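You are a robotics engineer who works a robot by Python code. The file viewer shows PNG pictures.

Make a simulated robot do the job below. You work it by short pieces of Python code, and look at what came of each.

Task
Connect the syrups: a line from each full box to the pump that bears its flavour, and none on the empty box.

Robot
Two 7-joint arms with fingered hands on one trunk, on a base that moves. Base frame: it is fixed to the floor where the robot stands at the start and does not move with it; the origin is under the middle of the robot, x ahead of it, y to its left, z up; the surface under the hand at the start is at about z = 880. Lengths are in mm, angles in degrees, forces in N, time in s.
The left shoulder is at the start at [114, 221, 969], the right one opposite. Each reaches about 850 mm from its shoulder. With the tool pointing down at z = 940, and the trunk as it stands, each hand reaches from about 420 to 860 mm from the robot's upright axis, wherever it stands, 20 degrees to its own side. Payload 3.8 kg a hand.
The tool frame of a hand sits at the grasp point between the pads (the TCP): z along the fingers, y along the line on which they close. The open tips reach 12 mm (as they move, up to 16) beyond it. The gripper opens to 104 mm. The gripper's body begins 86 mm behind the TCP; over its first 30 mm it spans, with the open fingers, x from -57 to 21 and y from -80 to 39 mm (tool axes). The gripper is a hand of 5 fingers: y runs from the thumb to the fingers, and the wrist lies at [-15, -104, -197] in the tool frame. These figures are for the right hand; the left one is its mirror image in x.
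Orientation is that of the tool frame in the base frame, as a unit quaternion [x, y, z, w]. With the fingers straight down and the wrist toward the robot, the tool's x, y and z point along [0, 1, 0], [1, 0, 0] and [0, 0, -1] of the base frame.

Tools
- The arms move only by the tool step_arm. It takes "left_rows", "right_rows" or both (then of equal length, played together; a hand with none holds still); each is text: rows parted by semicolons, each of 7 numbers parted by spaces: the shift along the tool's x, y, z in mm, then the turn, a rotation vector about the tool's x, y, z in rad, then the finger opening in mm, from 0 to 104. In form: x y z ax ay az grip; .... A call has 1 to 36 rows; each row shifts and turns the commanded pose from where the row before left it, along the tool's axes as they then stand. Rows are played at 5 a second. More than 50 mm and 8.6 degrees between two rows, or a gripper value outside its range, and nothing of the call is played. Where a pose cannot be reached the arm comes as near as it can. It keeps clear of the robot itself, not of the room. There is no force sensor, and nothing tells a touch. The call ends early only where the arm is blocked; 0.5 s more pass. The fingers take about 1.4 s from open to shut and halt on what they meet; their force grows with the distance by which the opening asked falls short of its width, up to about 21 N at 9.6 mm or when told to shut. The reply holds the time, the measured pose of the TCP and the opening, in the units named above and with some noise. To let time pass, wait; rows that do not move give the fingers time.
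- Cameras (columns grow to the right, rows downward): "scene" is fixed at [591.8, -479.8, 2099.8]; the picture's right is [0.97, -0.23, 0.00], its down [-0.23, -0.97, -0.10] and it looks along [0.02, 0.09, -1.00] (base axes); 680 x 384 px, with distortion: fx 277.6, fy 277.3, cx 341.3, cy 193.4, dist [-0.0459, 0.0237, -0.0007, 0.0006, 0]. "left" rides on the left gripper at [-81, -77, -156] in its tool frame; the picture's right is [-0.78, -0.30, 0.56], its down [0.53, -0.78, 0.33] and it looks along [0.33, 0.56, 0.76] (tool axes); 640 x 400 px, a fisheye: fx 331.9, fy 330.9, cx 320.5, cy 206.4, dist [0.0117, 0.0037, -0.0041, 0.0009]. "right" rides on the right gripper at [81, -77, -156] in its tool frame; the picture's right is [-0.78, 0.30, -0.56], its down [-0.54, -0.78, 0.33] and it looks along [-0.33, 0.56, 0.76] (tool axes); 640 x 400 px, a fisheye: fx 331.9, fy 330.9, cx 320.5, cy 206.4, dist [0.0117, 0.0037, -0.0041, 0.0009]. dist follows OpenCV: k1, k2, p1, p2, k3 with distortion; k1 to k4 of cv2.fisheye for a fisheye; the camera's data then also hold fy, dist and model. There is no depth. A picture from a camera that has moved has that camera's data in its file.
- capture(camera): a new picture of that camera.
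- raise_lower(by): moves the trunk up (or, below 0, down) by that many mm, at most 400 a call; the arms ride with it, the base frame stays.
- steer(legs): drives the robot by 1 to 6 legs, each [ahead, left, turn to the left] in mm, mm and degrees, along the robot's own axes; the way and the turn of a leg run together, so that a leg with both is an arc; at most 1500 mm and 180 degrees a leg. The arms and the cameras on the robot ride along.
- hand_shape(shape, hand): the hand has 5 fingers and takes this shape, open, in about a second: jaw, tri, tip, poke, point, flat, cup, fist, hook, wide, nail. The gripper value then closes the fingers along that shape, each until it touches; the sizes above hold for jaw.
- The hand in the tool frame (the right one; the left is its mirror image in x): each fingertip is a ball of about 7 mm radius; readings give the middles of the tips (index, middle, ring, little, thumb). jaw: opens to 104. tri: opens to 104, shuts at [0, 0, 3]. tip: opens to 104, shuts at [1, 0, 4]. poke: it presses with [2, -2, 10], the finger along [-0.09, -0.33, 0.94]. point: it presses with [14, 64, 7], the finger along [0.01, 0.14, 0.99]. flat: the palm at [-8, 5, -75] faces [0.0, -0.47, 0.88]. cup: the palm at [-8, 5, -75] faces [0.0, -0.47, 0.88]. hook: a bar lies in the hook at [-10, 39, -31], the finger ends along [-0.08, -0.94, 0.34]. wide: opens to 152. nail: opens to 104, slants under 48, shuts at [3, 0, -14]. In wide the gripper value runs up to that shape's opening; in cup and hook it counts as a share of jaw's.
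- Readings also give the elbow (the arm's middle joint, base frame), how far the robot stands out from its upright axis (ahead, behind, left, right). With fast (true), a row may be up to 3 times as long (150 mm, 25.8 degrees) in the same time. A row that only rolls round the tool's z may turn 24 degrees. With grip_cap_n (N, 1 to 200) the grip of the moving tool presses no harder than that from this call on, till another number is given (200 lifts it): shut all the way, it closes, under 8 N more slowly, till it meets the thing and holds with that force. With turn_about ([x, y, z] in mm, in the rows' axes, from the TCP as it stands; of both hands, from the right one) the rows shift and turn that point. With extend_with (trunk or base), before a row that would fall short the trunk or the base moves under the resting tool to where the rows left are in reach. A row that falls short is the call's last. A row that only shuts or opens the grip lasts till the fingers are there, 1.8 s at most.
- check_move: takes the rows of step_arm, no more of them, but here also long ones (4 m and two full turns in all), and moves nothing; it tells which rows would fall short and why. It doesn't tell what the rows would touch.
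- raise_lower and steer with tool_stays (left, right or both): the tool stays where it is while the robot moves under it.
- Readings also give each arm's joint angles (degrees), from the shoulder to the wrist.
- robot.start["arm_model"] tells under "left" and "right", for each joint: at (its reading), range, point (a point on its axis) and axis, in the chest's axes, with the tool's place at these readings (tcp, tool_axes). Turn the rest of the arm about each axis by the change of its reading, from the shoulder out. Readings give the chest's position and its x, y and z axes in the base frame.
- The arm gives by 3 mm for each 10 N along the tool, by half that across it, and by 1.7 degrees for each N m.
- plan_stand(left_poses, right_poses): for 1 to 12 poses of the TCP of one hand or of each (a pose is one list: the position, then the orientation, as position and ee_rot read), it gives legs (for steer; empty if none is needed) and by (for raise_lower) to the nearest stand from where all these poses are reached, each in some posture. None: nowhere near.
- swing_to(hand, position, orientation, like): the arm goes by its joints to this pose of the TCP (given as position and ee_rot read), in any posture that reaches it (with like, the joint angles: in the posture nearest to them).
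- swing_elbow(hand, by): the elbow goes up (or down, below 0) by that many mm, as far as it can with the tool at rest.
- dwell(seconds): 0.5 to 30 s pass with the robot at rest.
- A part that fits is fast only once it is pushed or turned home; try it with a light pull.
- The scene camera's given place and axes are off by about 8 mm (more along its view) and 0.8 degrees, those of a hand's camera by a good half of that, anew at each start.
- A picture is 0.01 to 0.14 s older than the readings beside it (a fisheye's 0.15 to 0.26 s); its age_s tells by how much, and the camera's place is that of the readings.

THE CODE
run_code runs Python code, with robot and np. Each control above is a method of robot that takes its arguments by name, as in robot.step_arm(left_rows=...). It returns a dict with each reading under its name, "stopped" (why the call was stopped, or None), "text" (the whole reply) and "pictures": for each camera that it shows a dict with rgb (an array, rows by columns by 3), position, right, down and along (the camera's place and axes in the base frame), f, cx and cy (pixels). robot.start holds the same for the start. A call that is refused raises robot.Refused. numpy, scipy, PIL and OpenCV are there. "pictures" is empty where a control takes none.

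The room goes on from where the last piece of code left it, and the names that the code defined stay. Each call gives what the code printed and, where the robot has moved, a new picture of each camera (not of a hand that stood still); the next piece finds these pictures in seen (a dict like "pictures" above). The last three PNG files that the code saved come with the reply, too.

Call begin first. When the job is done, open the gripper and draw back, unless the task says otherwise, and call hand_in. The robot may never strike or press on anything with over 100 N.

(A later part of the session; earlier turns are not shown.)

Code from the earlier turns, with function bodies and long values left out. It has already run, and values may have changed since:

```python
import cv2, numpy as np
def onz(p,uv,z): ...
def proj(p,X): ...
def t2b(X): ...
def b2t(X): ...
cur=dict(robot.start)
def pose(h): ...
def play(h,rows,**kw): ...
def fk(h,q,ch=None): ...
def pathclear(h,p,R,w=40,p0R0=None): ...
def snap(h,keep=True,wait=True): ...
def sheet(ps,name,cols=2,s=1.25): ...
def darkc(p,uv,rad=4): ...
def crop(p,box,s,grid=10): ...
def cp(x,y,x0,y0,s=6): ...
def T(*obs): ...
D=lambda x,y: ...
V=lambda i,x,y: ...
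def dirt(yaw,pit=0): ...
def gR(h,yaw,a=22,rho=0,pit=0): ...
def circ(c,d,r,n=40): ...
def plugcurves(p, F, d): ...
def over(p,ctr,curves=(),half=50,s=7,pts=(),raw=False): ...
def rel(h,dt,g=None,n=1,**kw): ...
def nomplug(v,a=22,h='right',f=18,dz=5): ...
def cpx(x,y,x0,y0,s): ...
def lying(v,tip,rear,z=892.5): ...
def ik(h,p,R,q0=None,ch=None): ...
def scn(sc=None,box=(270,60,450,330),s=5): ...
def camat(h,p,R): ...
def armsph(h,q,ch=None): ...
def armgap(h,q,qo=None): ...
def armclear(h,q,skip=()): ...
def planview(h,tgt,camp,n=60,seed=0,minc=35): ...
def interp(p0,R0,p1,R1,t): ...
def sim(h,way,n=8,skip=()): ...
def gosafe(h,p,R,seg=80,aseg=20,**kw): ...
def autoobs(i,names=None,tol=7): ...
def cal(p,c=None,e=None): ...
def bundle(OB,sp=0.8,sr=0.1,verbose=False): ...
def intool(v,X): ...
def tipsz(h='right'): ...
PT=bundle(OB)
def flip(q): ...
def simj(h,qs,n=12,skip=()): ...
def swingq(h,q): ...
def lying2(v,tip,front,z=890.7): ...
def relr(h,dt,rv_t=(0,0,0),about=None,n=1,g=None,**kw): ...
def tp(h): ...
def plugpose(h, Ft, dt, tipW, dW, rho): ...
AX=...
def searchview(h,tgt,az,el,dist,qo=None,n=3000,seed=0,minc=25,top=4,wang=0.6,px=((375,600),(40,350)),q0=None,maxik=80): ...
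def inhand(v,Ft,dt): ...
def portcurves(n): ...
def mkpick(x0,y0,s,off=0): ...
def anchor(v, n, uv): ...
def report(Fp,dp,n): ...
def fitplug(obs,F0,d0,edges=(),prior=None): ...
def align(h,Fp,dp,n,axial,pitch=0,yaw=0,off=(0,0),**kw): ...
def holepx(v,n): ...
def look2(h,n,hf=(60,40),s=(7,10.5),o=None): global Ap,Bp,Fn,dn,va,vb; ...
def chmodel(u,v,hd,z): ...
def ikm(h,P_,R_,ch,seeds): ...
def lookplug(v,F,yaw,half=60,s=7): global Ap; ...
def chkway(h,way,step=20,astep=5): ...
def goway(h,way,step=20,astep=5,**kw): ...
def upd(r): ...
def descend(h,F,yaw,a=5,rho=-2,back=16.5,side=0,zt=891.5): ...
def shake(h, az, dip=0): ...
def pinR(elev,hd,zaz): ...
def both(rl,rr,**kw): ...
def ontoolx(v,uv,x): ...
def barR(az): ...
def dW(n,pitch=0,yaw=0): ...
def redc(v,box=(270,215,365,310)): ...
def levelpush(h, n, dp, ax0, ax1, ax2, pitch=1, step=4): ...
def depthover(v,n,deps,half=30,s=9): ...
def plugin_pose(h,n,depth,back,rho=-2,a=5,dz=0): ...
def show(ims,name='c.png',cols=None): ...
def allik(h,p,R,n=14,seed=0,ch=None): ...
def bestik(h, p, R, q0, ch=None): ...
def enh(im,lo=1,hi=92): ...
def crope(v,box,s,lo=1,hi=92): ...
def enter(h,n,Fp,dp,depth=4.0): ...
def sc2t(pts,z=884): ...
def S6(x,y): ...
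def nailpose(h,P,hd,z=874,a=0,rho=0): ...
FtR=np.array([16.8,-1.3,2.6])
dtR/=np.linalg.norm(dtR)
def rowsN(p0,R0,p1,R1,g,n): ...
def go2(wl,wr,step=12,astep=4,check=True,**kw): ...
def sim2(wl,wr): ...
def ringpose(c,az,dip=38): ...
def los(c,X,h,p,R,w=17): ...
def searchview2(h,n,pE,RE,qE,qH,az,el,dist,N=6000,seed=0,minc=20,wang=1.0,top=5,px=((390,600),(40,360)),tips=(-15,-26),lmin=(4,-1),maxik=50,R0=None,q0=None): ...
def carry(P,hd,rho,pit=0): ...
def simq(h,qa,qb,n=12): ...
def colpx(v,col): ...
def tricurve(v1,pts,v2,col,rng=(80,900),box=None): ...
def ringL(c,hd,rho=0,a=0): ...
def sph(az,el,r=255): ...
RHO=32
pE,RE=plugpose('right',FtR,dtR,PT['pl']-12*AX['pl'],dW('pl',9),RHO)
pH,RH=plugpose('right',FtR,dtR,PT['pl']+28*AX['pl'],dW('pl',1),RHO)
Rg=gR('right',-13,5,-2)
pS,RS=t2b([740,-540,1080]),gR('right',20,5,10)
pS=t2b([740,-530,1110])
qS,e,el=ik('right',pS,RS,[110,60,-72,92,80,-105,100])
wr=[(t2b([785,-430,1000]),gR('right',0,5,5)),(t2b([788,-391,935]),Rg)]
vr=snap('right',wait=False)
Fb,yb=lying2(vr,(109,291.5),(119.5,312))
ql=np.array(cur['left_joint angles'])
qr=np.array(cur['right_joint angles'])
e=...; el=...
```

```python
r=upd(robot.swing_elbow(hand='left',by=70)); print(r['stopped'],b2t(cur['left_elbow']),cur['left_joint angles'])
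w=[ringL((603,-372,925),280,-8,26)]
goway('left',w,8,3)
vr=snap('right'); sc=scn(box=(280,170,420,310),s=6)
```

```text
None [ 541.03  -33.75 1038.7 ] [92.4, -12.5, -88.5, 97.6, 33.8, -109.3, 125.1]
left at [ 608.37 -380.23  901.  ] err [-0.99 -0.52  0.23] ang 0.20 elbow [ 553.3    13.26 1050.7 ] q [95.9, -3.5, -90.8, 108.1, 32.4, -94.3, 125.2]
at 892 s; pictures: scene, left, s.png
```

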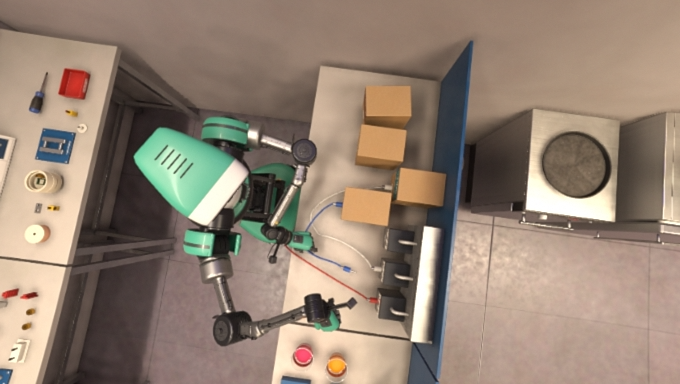

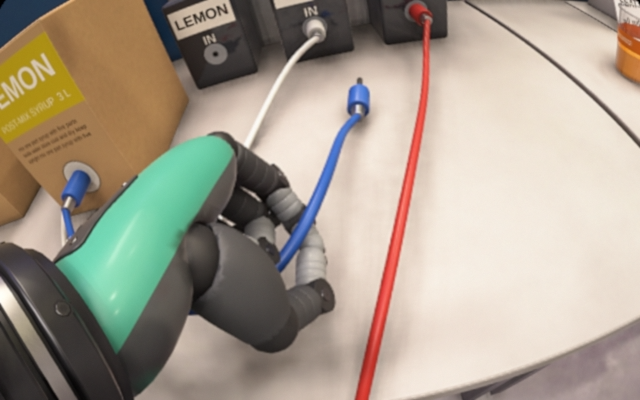

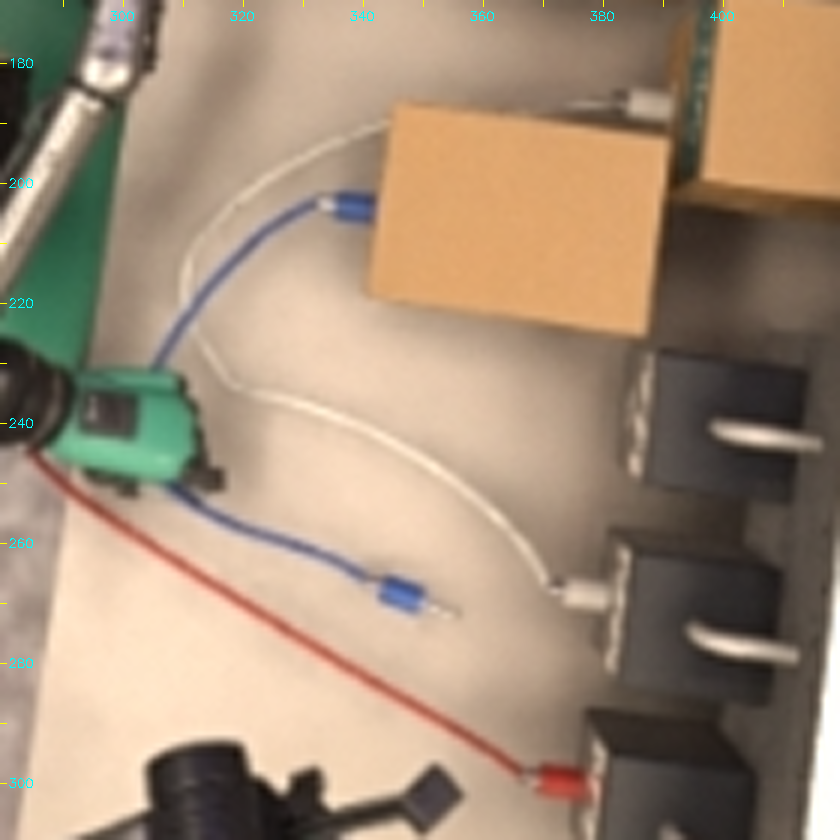

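```python
Pb=b2t(onz(cal(snap('left',wait=False)),[(358,98)],890.7))[0]; print(Pb)
Fb=Pb+15*dirt(-15); yb=-15
Rg=gR('right',yb,5,0); pg=Fb-17*dirt(yb); pg[2]=925
wr=[(t2b([775,-470,1000]),gR('right',0,5,5)),(t2b(pg),Rg)]
sim('right',wr)
goway('right',wr,16,4)
va=snap('right'); lookplug(va,Fb,yb,half=65,s=8)
```

```text
[ 780.72 -432.73  890.7 ]
to [ 775. -470. 1000.] ikerr 0.0 gap 89 (np.float64(104.3), 'table') elbow vmax -577 q [ 125.   47. -102.   89.   77. -112.  126.]
to [ 778.79 -432.21  925.  ] ikerr 0.0 gap 48 (np.float64(31.2), 'table') elbow vmax -530 q [ 120.   36. -109.   82.   81. -113.  147.]
right at [ 777.08 -432.98  926.  ] err [-1.71 -0.77  1.  ] ang 0.41 elbow [ 514.   -523.36 1166.9 ] q [124.6, 34.1, -116.4, 82.6, 86.4, -108.8, 147.9]
crop origin 204 200 scale 8
at 900 s; pictures: scene, right, c.png
```

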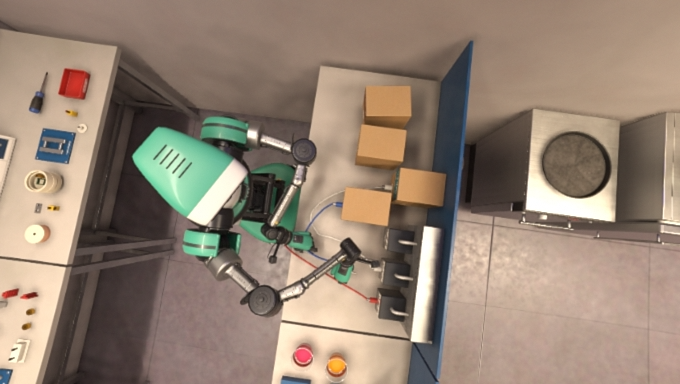

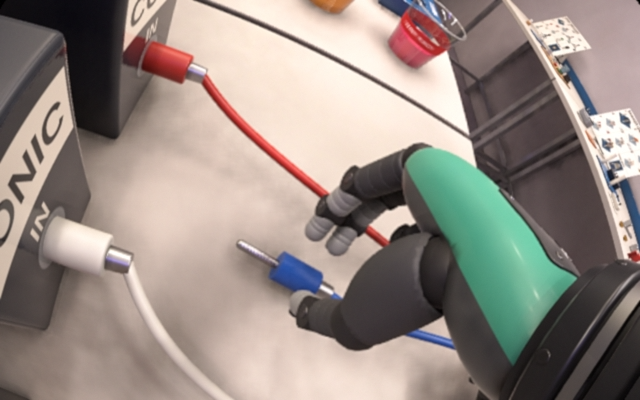

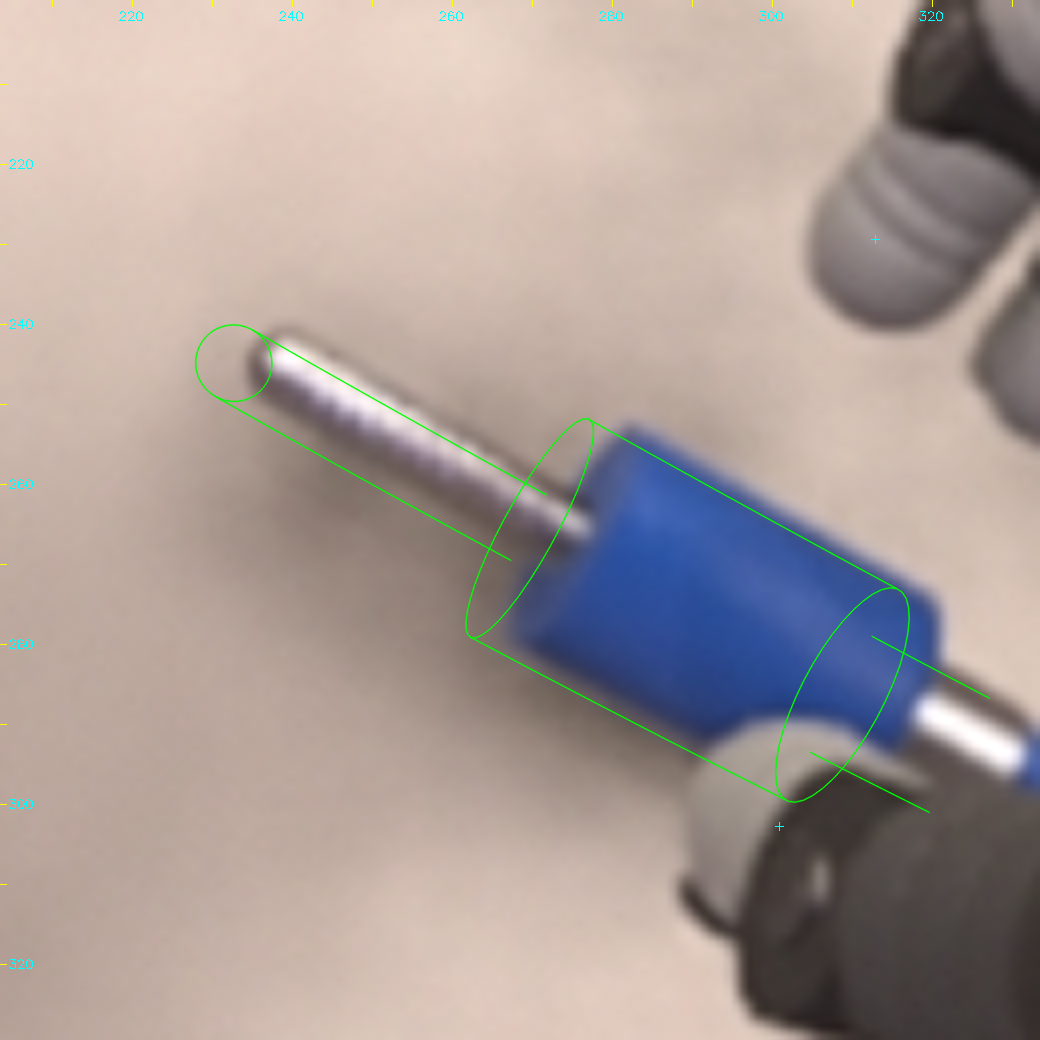

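```python
Fb,yb=lying2(va,Ap(285,364),Ap(574,533)); print(Fb,yb)
descend('right',Fb,yb,rho=-1,back=17,zt=892.4)
va=snap('right'); Fn,dn=inhand(va,FtR,dtR)
c=proj(cal(va),Fn)[0]; Ap=mkpick(int(c[0]-65),int(c[1]-65),8)
show([over(va,Fn,plugcurves(cal(va),Fn,dn),half=65,s=8)],'c.png')
```

```text
len 26.98710856269678
[ 791.28 -437.08  890.7 ] -16.30426498724872
right at(t) [ 774.68 -431.76  915.8 ] err [-0.28  0.55  0.8 ] ang 0.25 w 29.9 q [123.2, 33.3, -116.9, 81.9, 86.5, -109.2, 149.8]
right at(t) [ 775.18 -433.06  898.1 ] moved [  0.5   -1.31 -17.7 ] w 29.9
right at(t) [ 775.65 -431.49  893.  ] moved [ 0.47  1.57 -5.1 ] w 29.9
tips z [890.26 888.65 889.96] err [-0.69 -0.81]
crop origin 227 189 scale 8
at 906 s; pictures: scene, right, c.png
```

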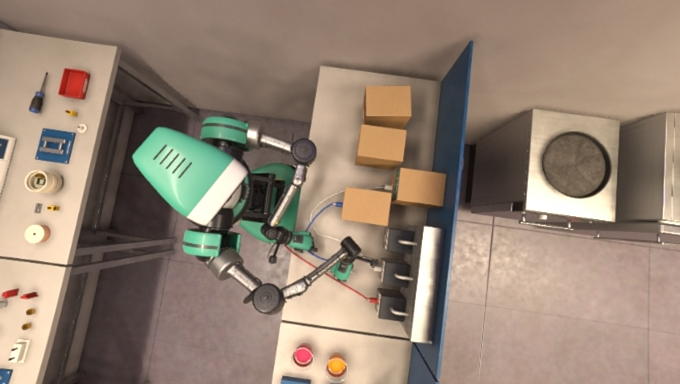

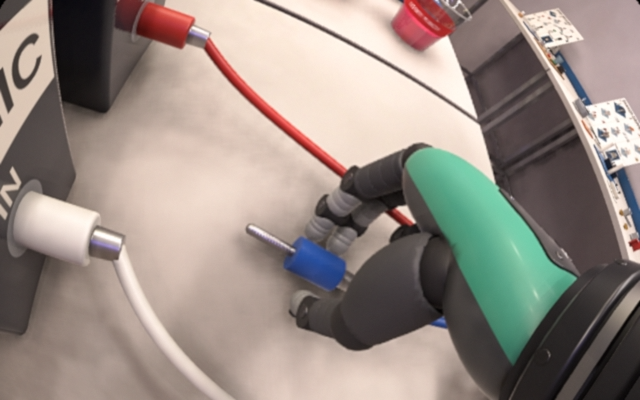

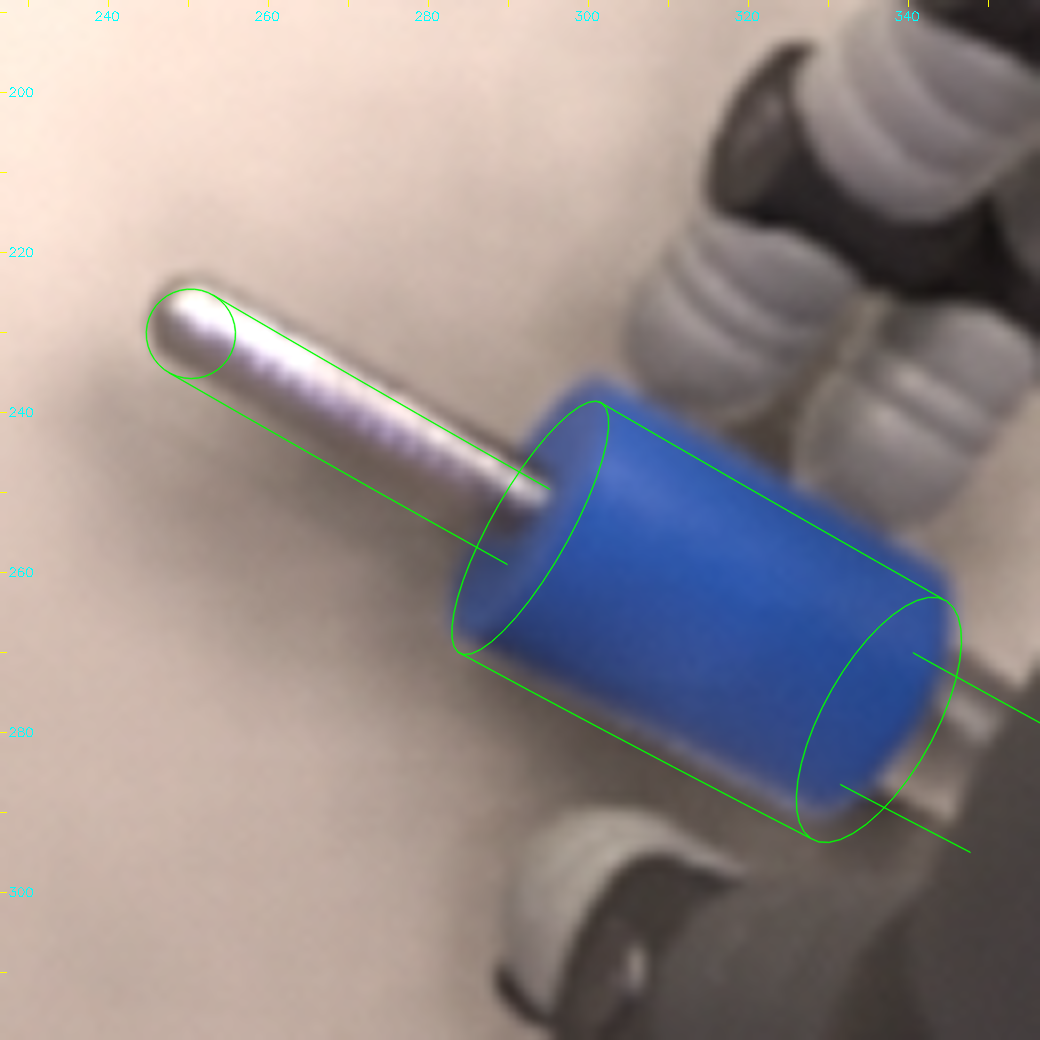

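```python
qE=ik('right',pE,RE,[113,29,-99,73,88,-84,138])[0]; qH=ik('right',pH,RH,qE)[0]
res=searchview2('left','pl',pE,RE,qE,qH,(184,200),(6,25),(240,400),top=8,maxik=150,seed=1,wang=1.0,minc=25,px=((380,600),(40,350)),lmin=(3,3))
```

```text
az 187 el 25 D 361 ang 38 [ 659. -192.  957.] cam [ 580. -318. 1077.] [506.  83.] [ 125.    4. -104.  114.   61. -113.  140.] gap 33 (np.float64(29.0), 'lemon')
az 186 el 22 D 349 ang 46 [ 663. -184.  938.] cam [ 583. -313. 1054.] [551. 114.] [ 129.   -3. -113.  113.   65. -113.  160.] gap 50 (np.float64(32.6), 'lemon')
az 188 el 15 D 397 ang 41 [ 659. -219.  952.] cam [ 527. -334. 1030.] [408. 105.] [ 116.    5. -103.  119.   38. -113.  112.] gap 44 (np.float64(30.4), 'lemon')
az 197 el 7 D 372 ang 74 [ 711. -285. 1013.] cam [ 553. -387.  972.] [466. 275.] [  96.   -3. -101.  103.  -21. -113.   74.] gap 27 (np.float64(40.2), 'lemon')
az 188 el 15 D 397 ang 47 [ 632. -193.  952.] cam [ 527. -334. 1030.] [511. 104.] [ 138.  -11. -115.  117.   68. -113.  152.] gap 44 (np.float64(46.7), 'table')
az 187 el 11 D 360 ang 65 [ 662. -163.  987.] cam [ 555. -322.  994.] [554.  99.] [ 147.  -17. -123.  115.   67. -113.  135.] gap 65 (np.float64(33.1), 'lemon')
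az 188 el 15 D 397 ang 51 [ 646. -193.  975.] cam [ 527. -334. 1030.] [450.  77.] [ 132.   -2. -108.  117.   57. -113.  115.] gap 43 (np.float64(42.8), 'lemon')
az 185 el 18 D 376 ang 57 [ 646. -147. 1002.] cam [ 550. -308. 1043.] [551.  65.] [ 145.   -4. -115.  119.   70. -113.  127.] gap 53 (np.float64(45.5), 'lemon')
60 712 candidates
at 906 s; pictures: none, as the robot has not moved
```

```python
W=res[7]
pl2,Rl2=pose('left'); pr2,Rr2=pose('right')
WL=[(pl2+t2b([5,10,75]),Rl2),(t2b([615,-280,1000]),interp(pl2,Rl2,W['p'],W['R'],0.4)[1]),(t2b([635,-190,1005]),interp(pl2,Rl2,W['p'],W['R'],0.8)[1]),(W['p'],W['R'])]
def cR(P,hd,rho,pit): return plugpose('right',FtR,dtR,t2b(P),t2b(dirt(hd,pit)),rho)
WR=[(pr2+[0,0,22],Rr2),cR((850,-385,950),-8,18,4),cR((880,-305,942),0,RHO,9),(pE,RE)]
sim2(WL,WR)
sim('left',WL)
```

```text
gap 36 err 0.0 0.0 (np.float64(32.4), 'table') (np.float64(6.8), 'table') [101.  -2. -82. 109.  40. -98. 120.] [ 122.   33. -116.   81.   86. -109.  150.]
gap 46 err 0.0 0.0 (np.float64(77.3), 'lemon') (np.float64(29.8), 'table') [ 117.   -0.  -88.  114.   52. -113.  121.] [ 124.   38. -108.   84.   90.  -98.  143.]
gap 79 err 0.0 0.0 (np.float64(53.7), 'lemon') (np.float64(29.3), 'table') [ 138.   -1. -106.  118.   66. -113.  126.] [ 119.   37. -103.   82.   91.  -83.  139.]
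gap 93 err 0.0 0.0 (np.float64(45.5), 'lemon') (np.float64(13.0), 'table') [ 145.   -4. -115.  119.   70. -113.  127.] [ 116.   29. -103.   73.   91.  -82.  138.]
to [ 612.78 -369.82  977.1 ] ikerr 0.0 gap 35 (np.float64(16.7), 'table') elbow vmax 21 q [101.  -2. -82. 109.  40. -98. 120.]
to [ 615. -280. 1000.] ikerr 0.0 gap 38 (np.float64(77.3), 'lemon') elbow vmax 31 q [ 117.   -0.  -88.  114.   52. -113.  121.]
to [ 635. -190. 1005.] ikerr 0.0 gap 54 (np.float64(53.7), 'lemon') elbow vmax 33 q [ 138.   -1. -106.  118.   66. -113.  126.]
to [ 645.52 -147.5  1001.87] ikerr 0.0 gap 89 (np.float64(45.5), 'lemon') elbow vmax 26 q [ 145.   -4. -115.  119.   70. -113.  127.]
at 906 s; pictures: none, as the robot has not moved
```

```python
play('right',[[0,0,0,0,0,0,23]]); play('right',[[0,0,0,0,0,0,0]],grip_cap_n=11); tp('right')
d=Rl2.T@t2b([3,0,8]); play('left',[list(d)+[0,0,0,70],[0,0,0,0,0,0,70]]); tp('left')
vb=snap('left'); va=snap('right',wait=False); Fn,dn=inhand(va,FtR,dtR)
show([over(va,Fn,plugcurves(cal(va),Fn,dn),half=65,s=7),crop(vb,(150,100,450,400),3)],'c.png')
```

```text
right w 21.0 [  7.2  16.2   2.9  -8.6  15.3   3.    0.4 -14.    1.8] t 909.6
left w 70.1 [  1.   43.1   1.6   8.8  -4.2 -46.4  -1.1 -40.1   2.1] t 910.5
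crop origin 227 189 scale 7
at 911 s; pictures: scene, right, left, c.png
```

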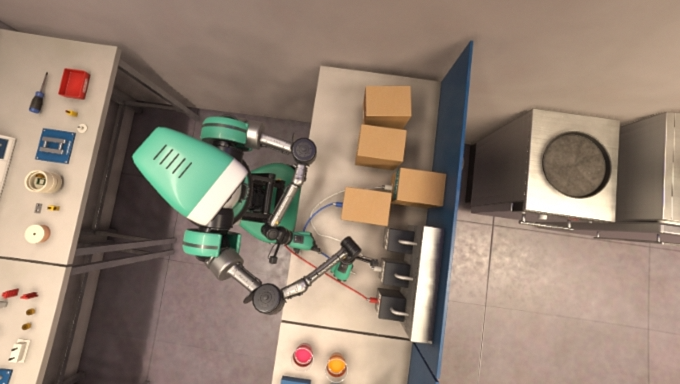

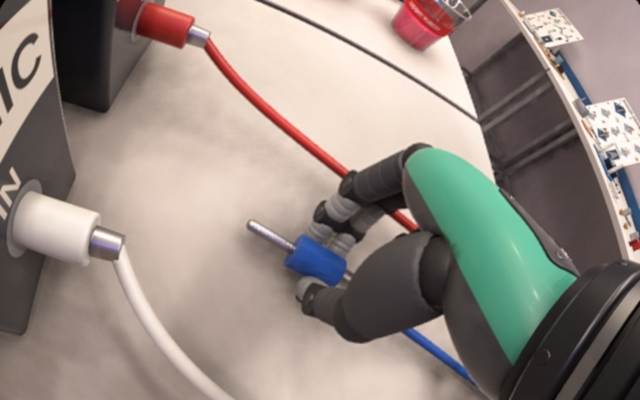

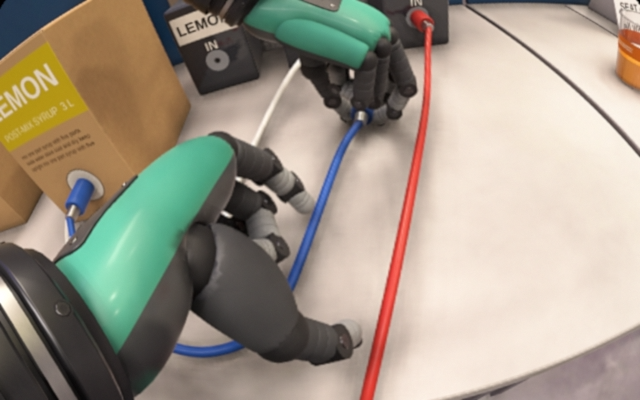

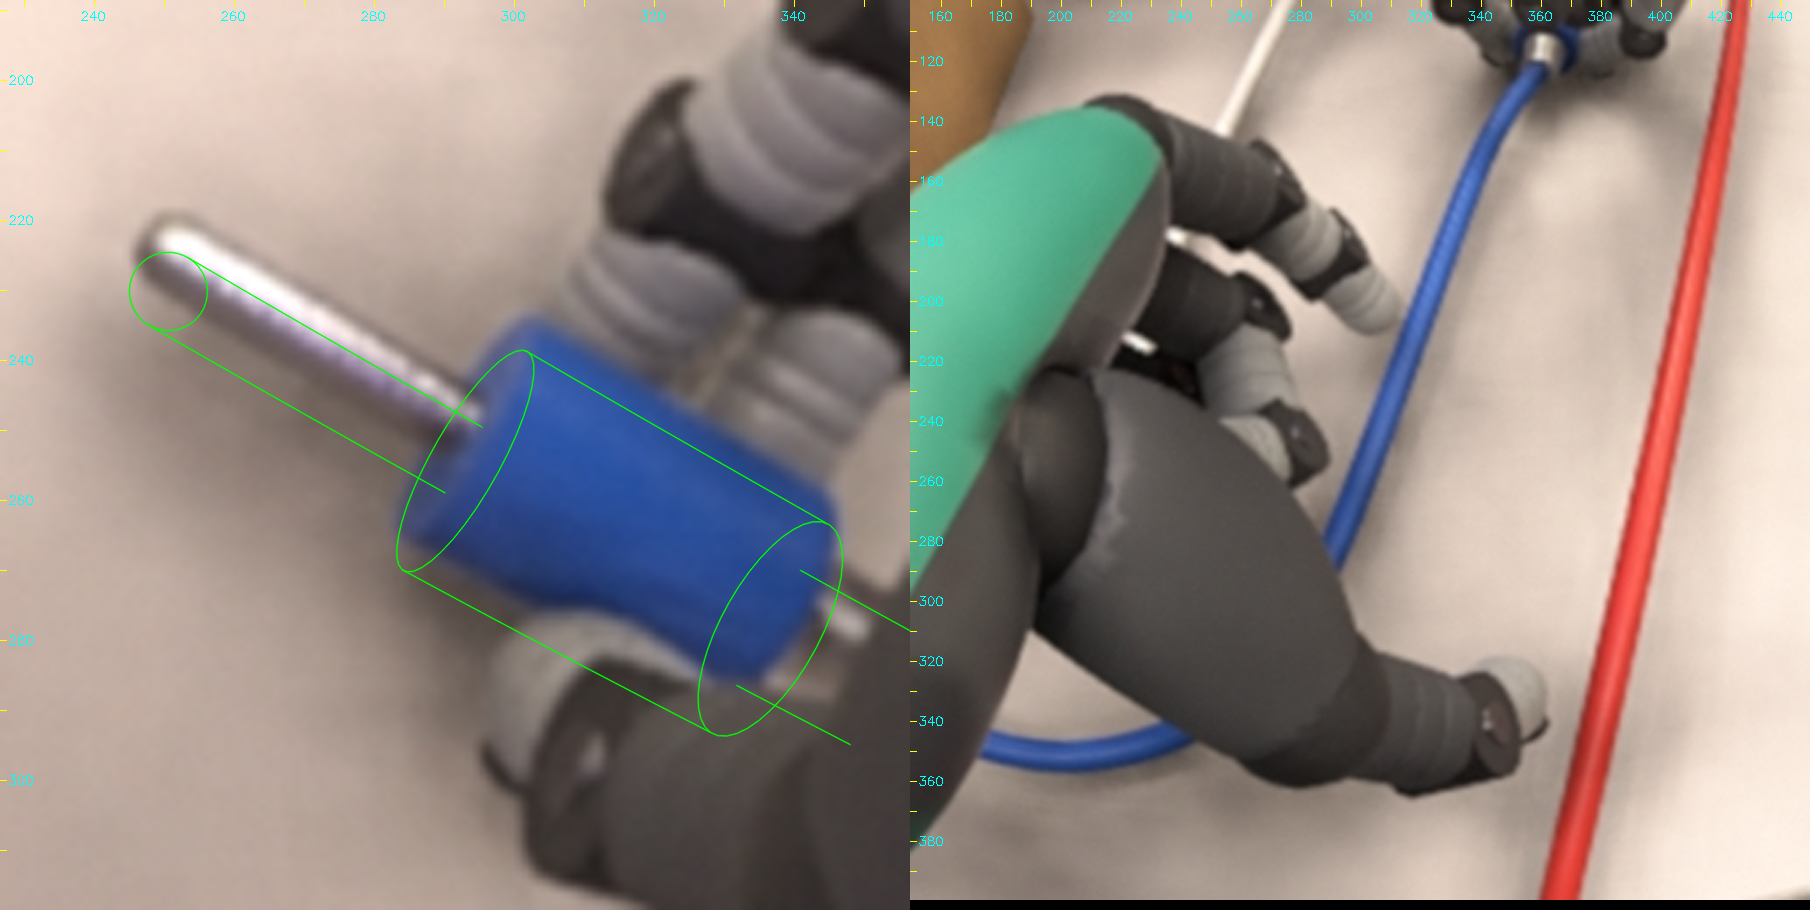

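```python
r=play('right',[[0,0,0,0,0,0,0]],grip_cap_n=11); print(r['right_width'])
WL=[(p,R,45) for p,R in WL]; WL[0]=(WL[0][0],WL[0][1],70)
r=go2(WL,WR,step=16,astep=4.5); print(r['right_width'],r['time_s'])
Ft,dt=FtR,dtR
look2('right','pl',hf=(70,30),s=(6,14))
```

```text
20.7
20 rows None L [ 643.99 -149.33 1000.8 ] [-1.53 -1.83 -1.07] R [ 860.06 -278.59  918.  ] [ 0.6  -0.02 -0.8 ]
20.6 916.4
crop origin 203 170 scale 6
crop origin 526 35 scale 14
at 917 s; pictures: scene, right, left, c.png, d.png
```

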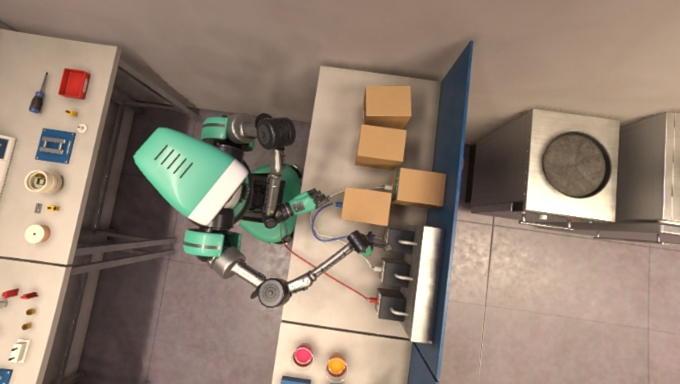

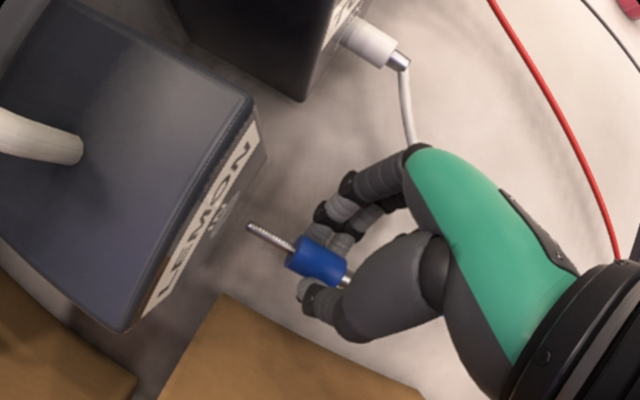

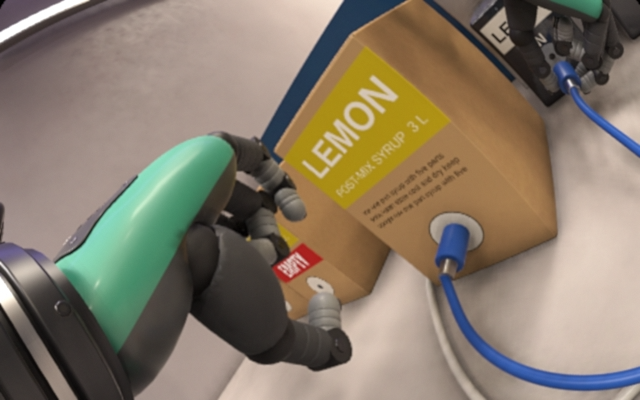

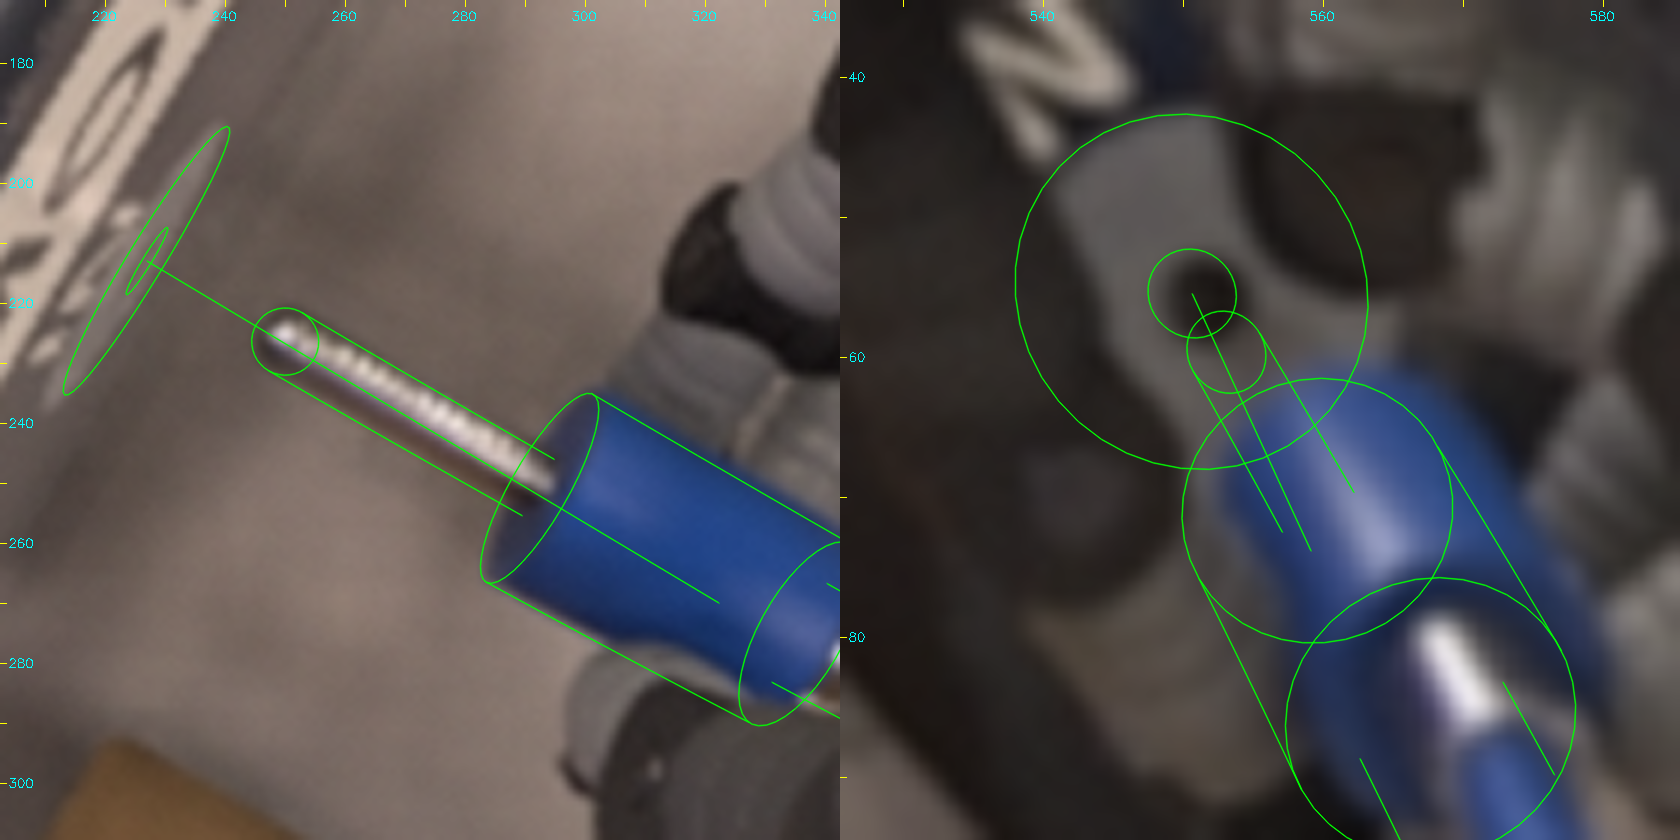

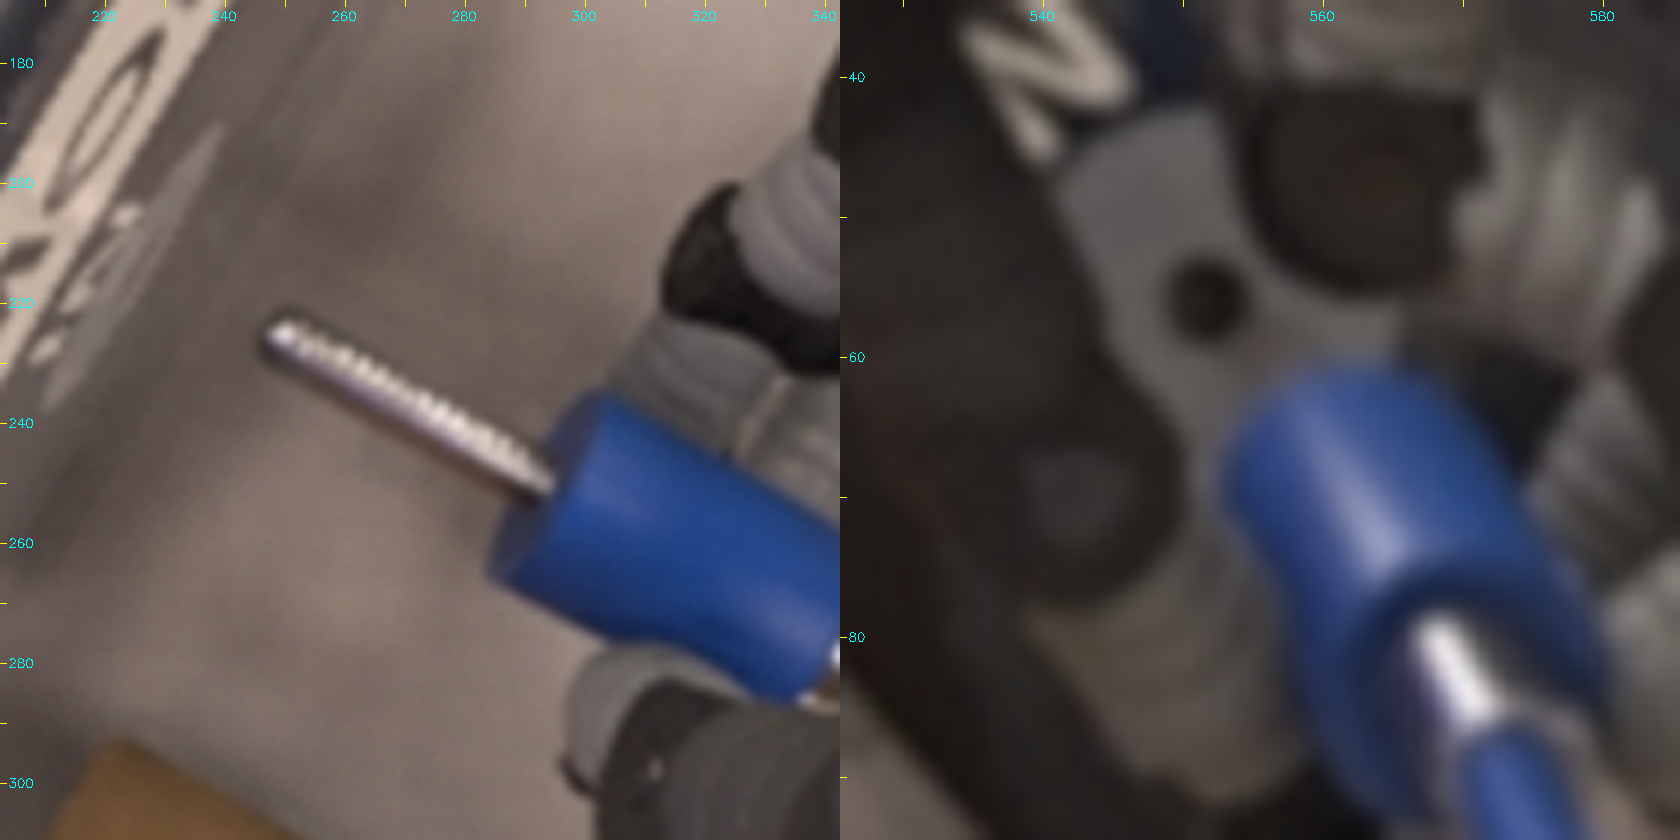

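```python
A=anchor(va,'pl',Ap(134,264)); B=anchor(vb,'pl',Bp(1208,301))
Fp,dp=fitplug([(A,27,Ap(288,338)),(A,0,Ap(546,483)),(B,0,Bp(1352,490)),(B,-30,Bp(1470,692))],Fn,dn,prior=[3,3,2,.2,.06])
report(Fp,dp,'pl')
show([over(A,Fp+12*dp,plugcurves(cal(A),Fp,dp)+portcurves('pl'),half=70,s=6),over(B,Fp,plugcurves(cal(B),Fp,dp)+portcurves('pl'),half=30,s=14)],'c.png')
```

```text
right anchor shift [-0.8  -0.82 -0.19]
left anchor shift [0.31 0.62 1.18]
res px [-0.   0.1  0.1 -0.5 -0.4  0.3 -0.1  0.1]
tip (axial,left,up) [-12.28  -1.54   0.95] yaw 1.4 pitch 8.8 front [-41.92  -2.24  -3.65]
crop origin 204 169 scale 6
crop origin 531 39 scale 14
at 917 s; pictures: c.png
```

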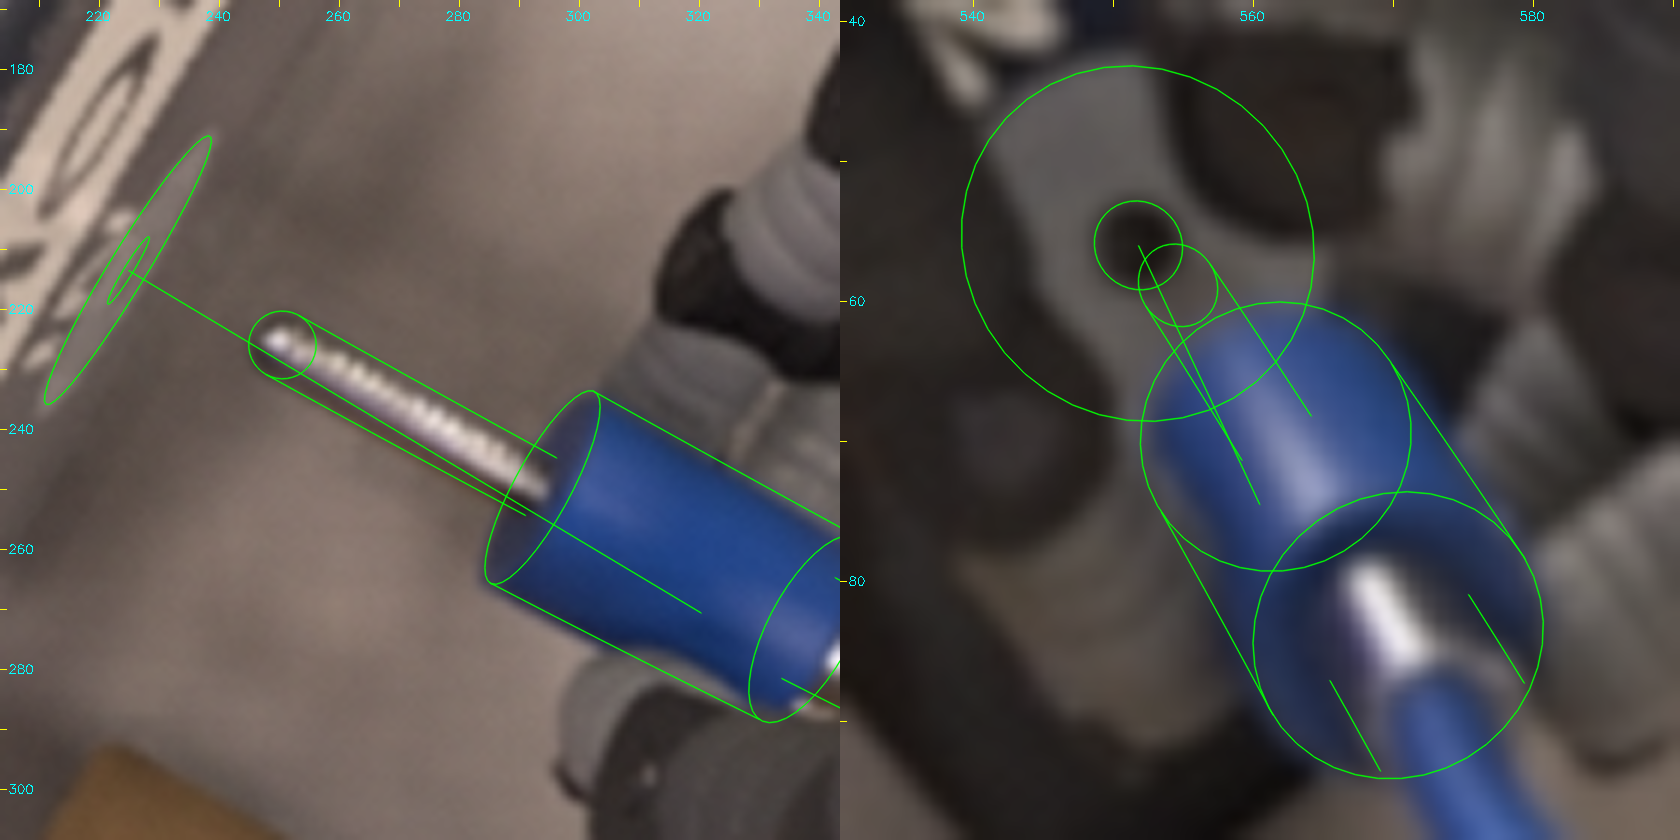

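```python
enter('right','pl',Fp-np.array([0,0,0.3]),dp,4)
va0=va
look2('right','pl',hf=(70,30),s=(6,14))
```

```text
right w 20.6 [  8.7  15.4   2.2  -7.3  16.7   3.3  -1.1 -13.4   2. ] t 918.2
crop origin 203 173 scale 6
crop origin 523 31 scale 14
at 919 s; pictures: scene, right, c.png, d.png
```

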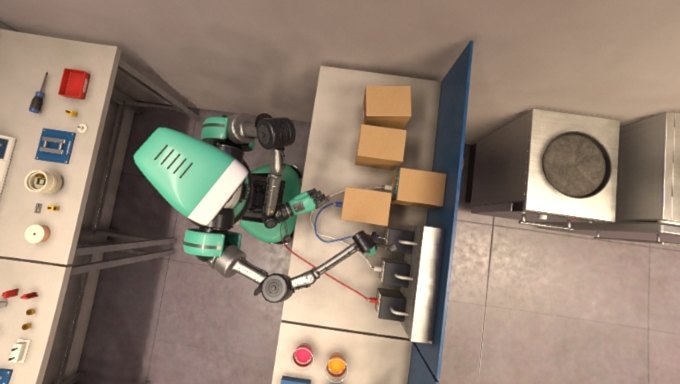

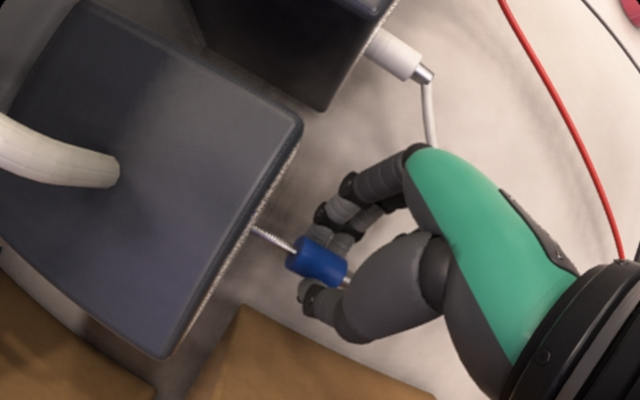

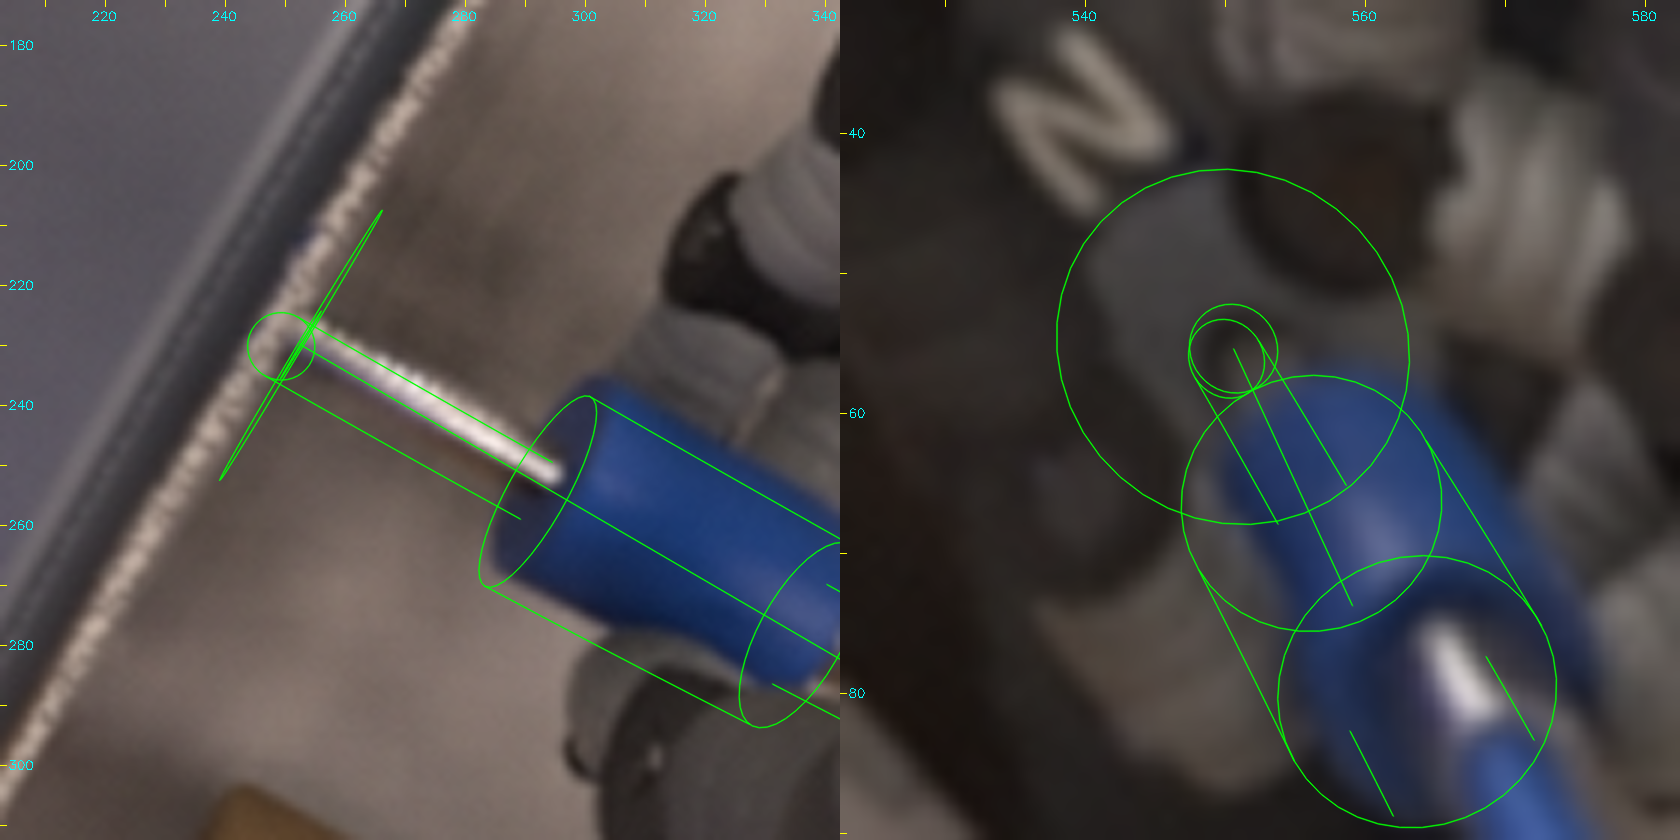

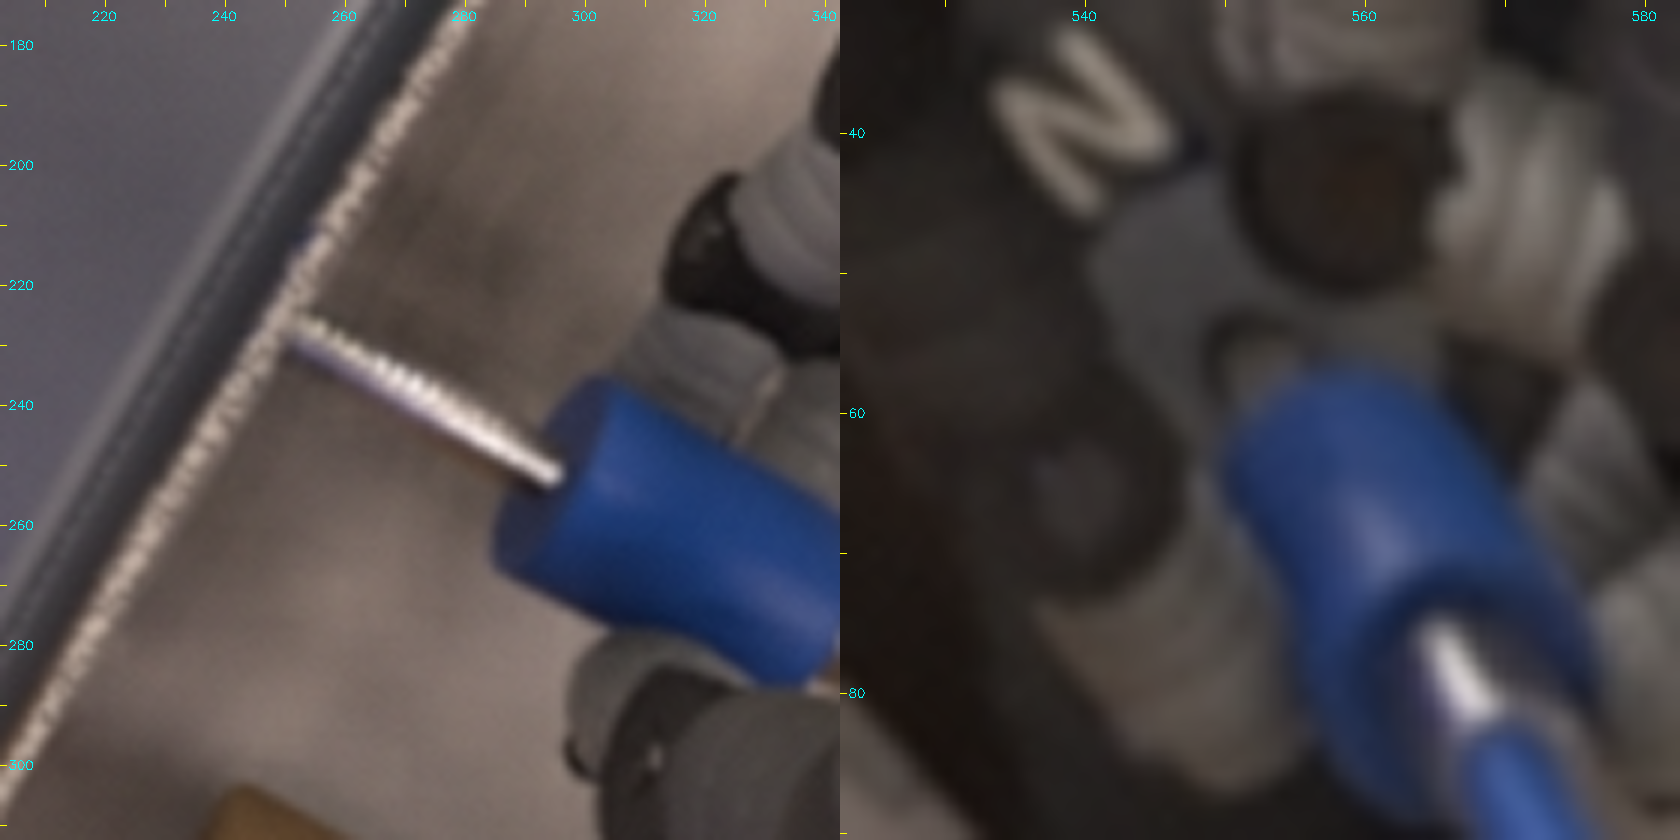

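```python
levelpush('right','pl',dp,3.5,7,21)
vb=snap('left'); vb['e']=B['e']
def dov(v,n,deps,half=26,s=14):
    c=PT[n]-20*AX[n]; return [over(v,c,plugcurves(cal(v),PT[n]+(d-30)*AX[n],AX[n]),half=half,s=s) for d in deps]
show(dov(vb,'pl',(20,)),'c.png'); print(b2t(pose('right')[0]),cur['right_joint angles'])
```

```text
err [-1.86 -0.66  0.14]
right w 18.5 [  8.7  15.4   2.2  -7.3  16.7   3.3  -1.6 -13.9   2.7] t 920.6
crop origin 528 35 scale 14
[ 890.98 -277.64  925.2 ] [112.6, 14.9, -100.7, 44.4, 96.2, -90.5, 123.7]
at 921 s; pictures: scene, right, c.png
```

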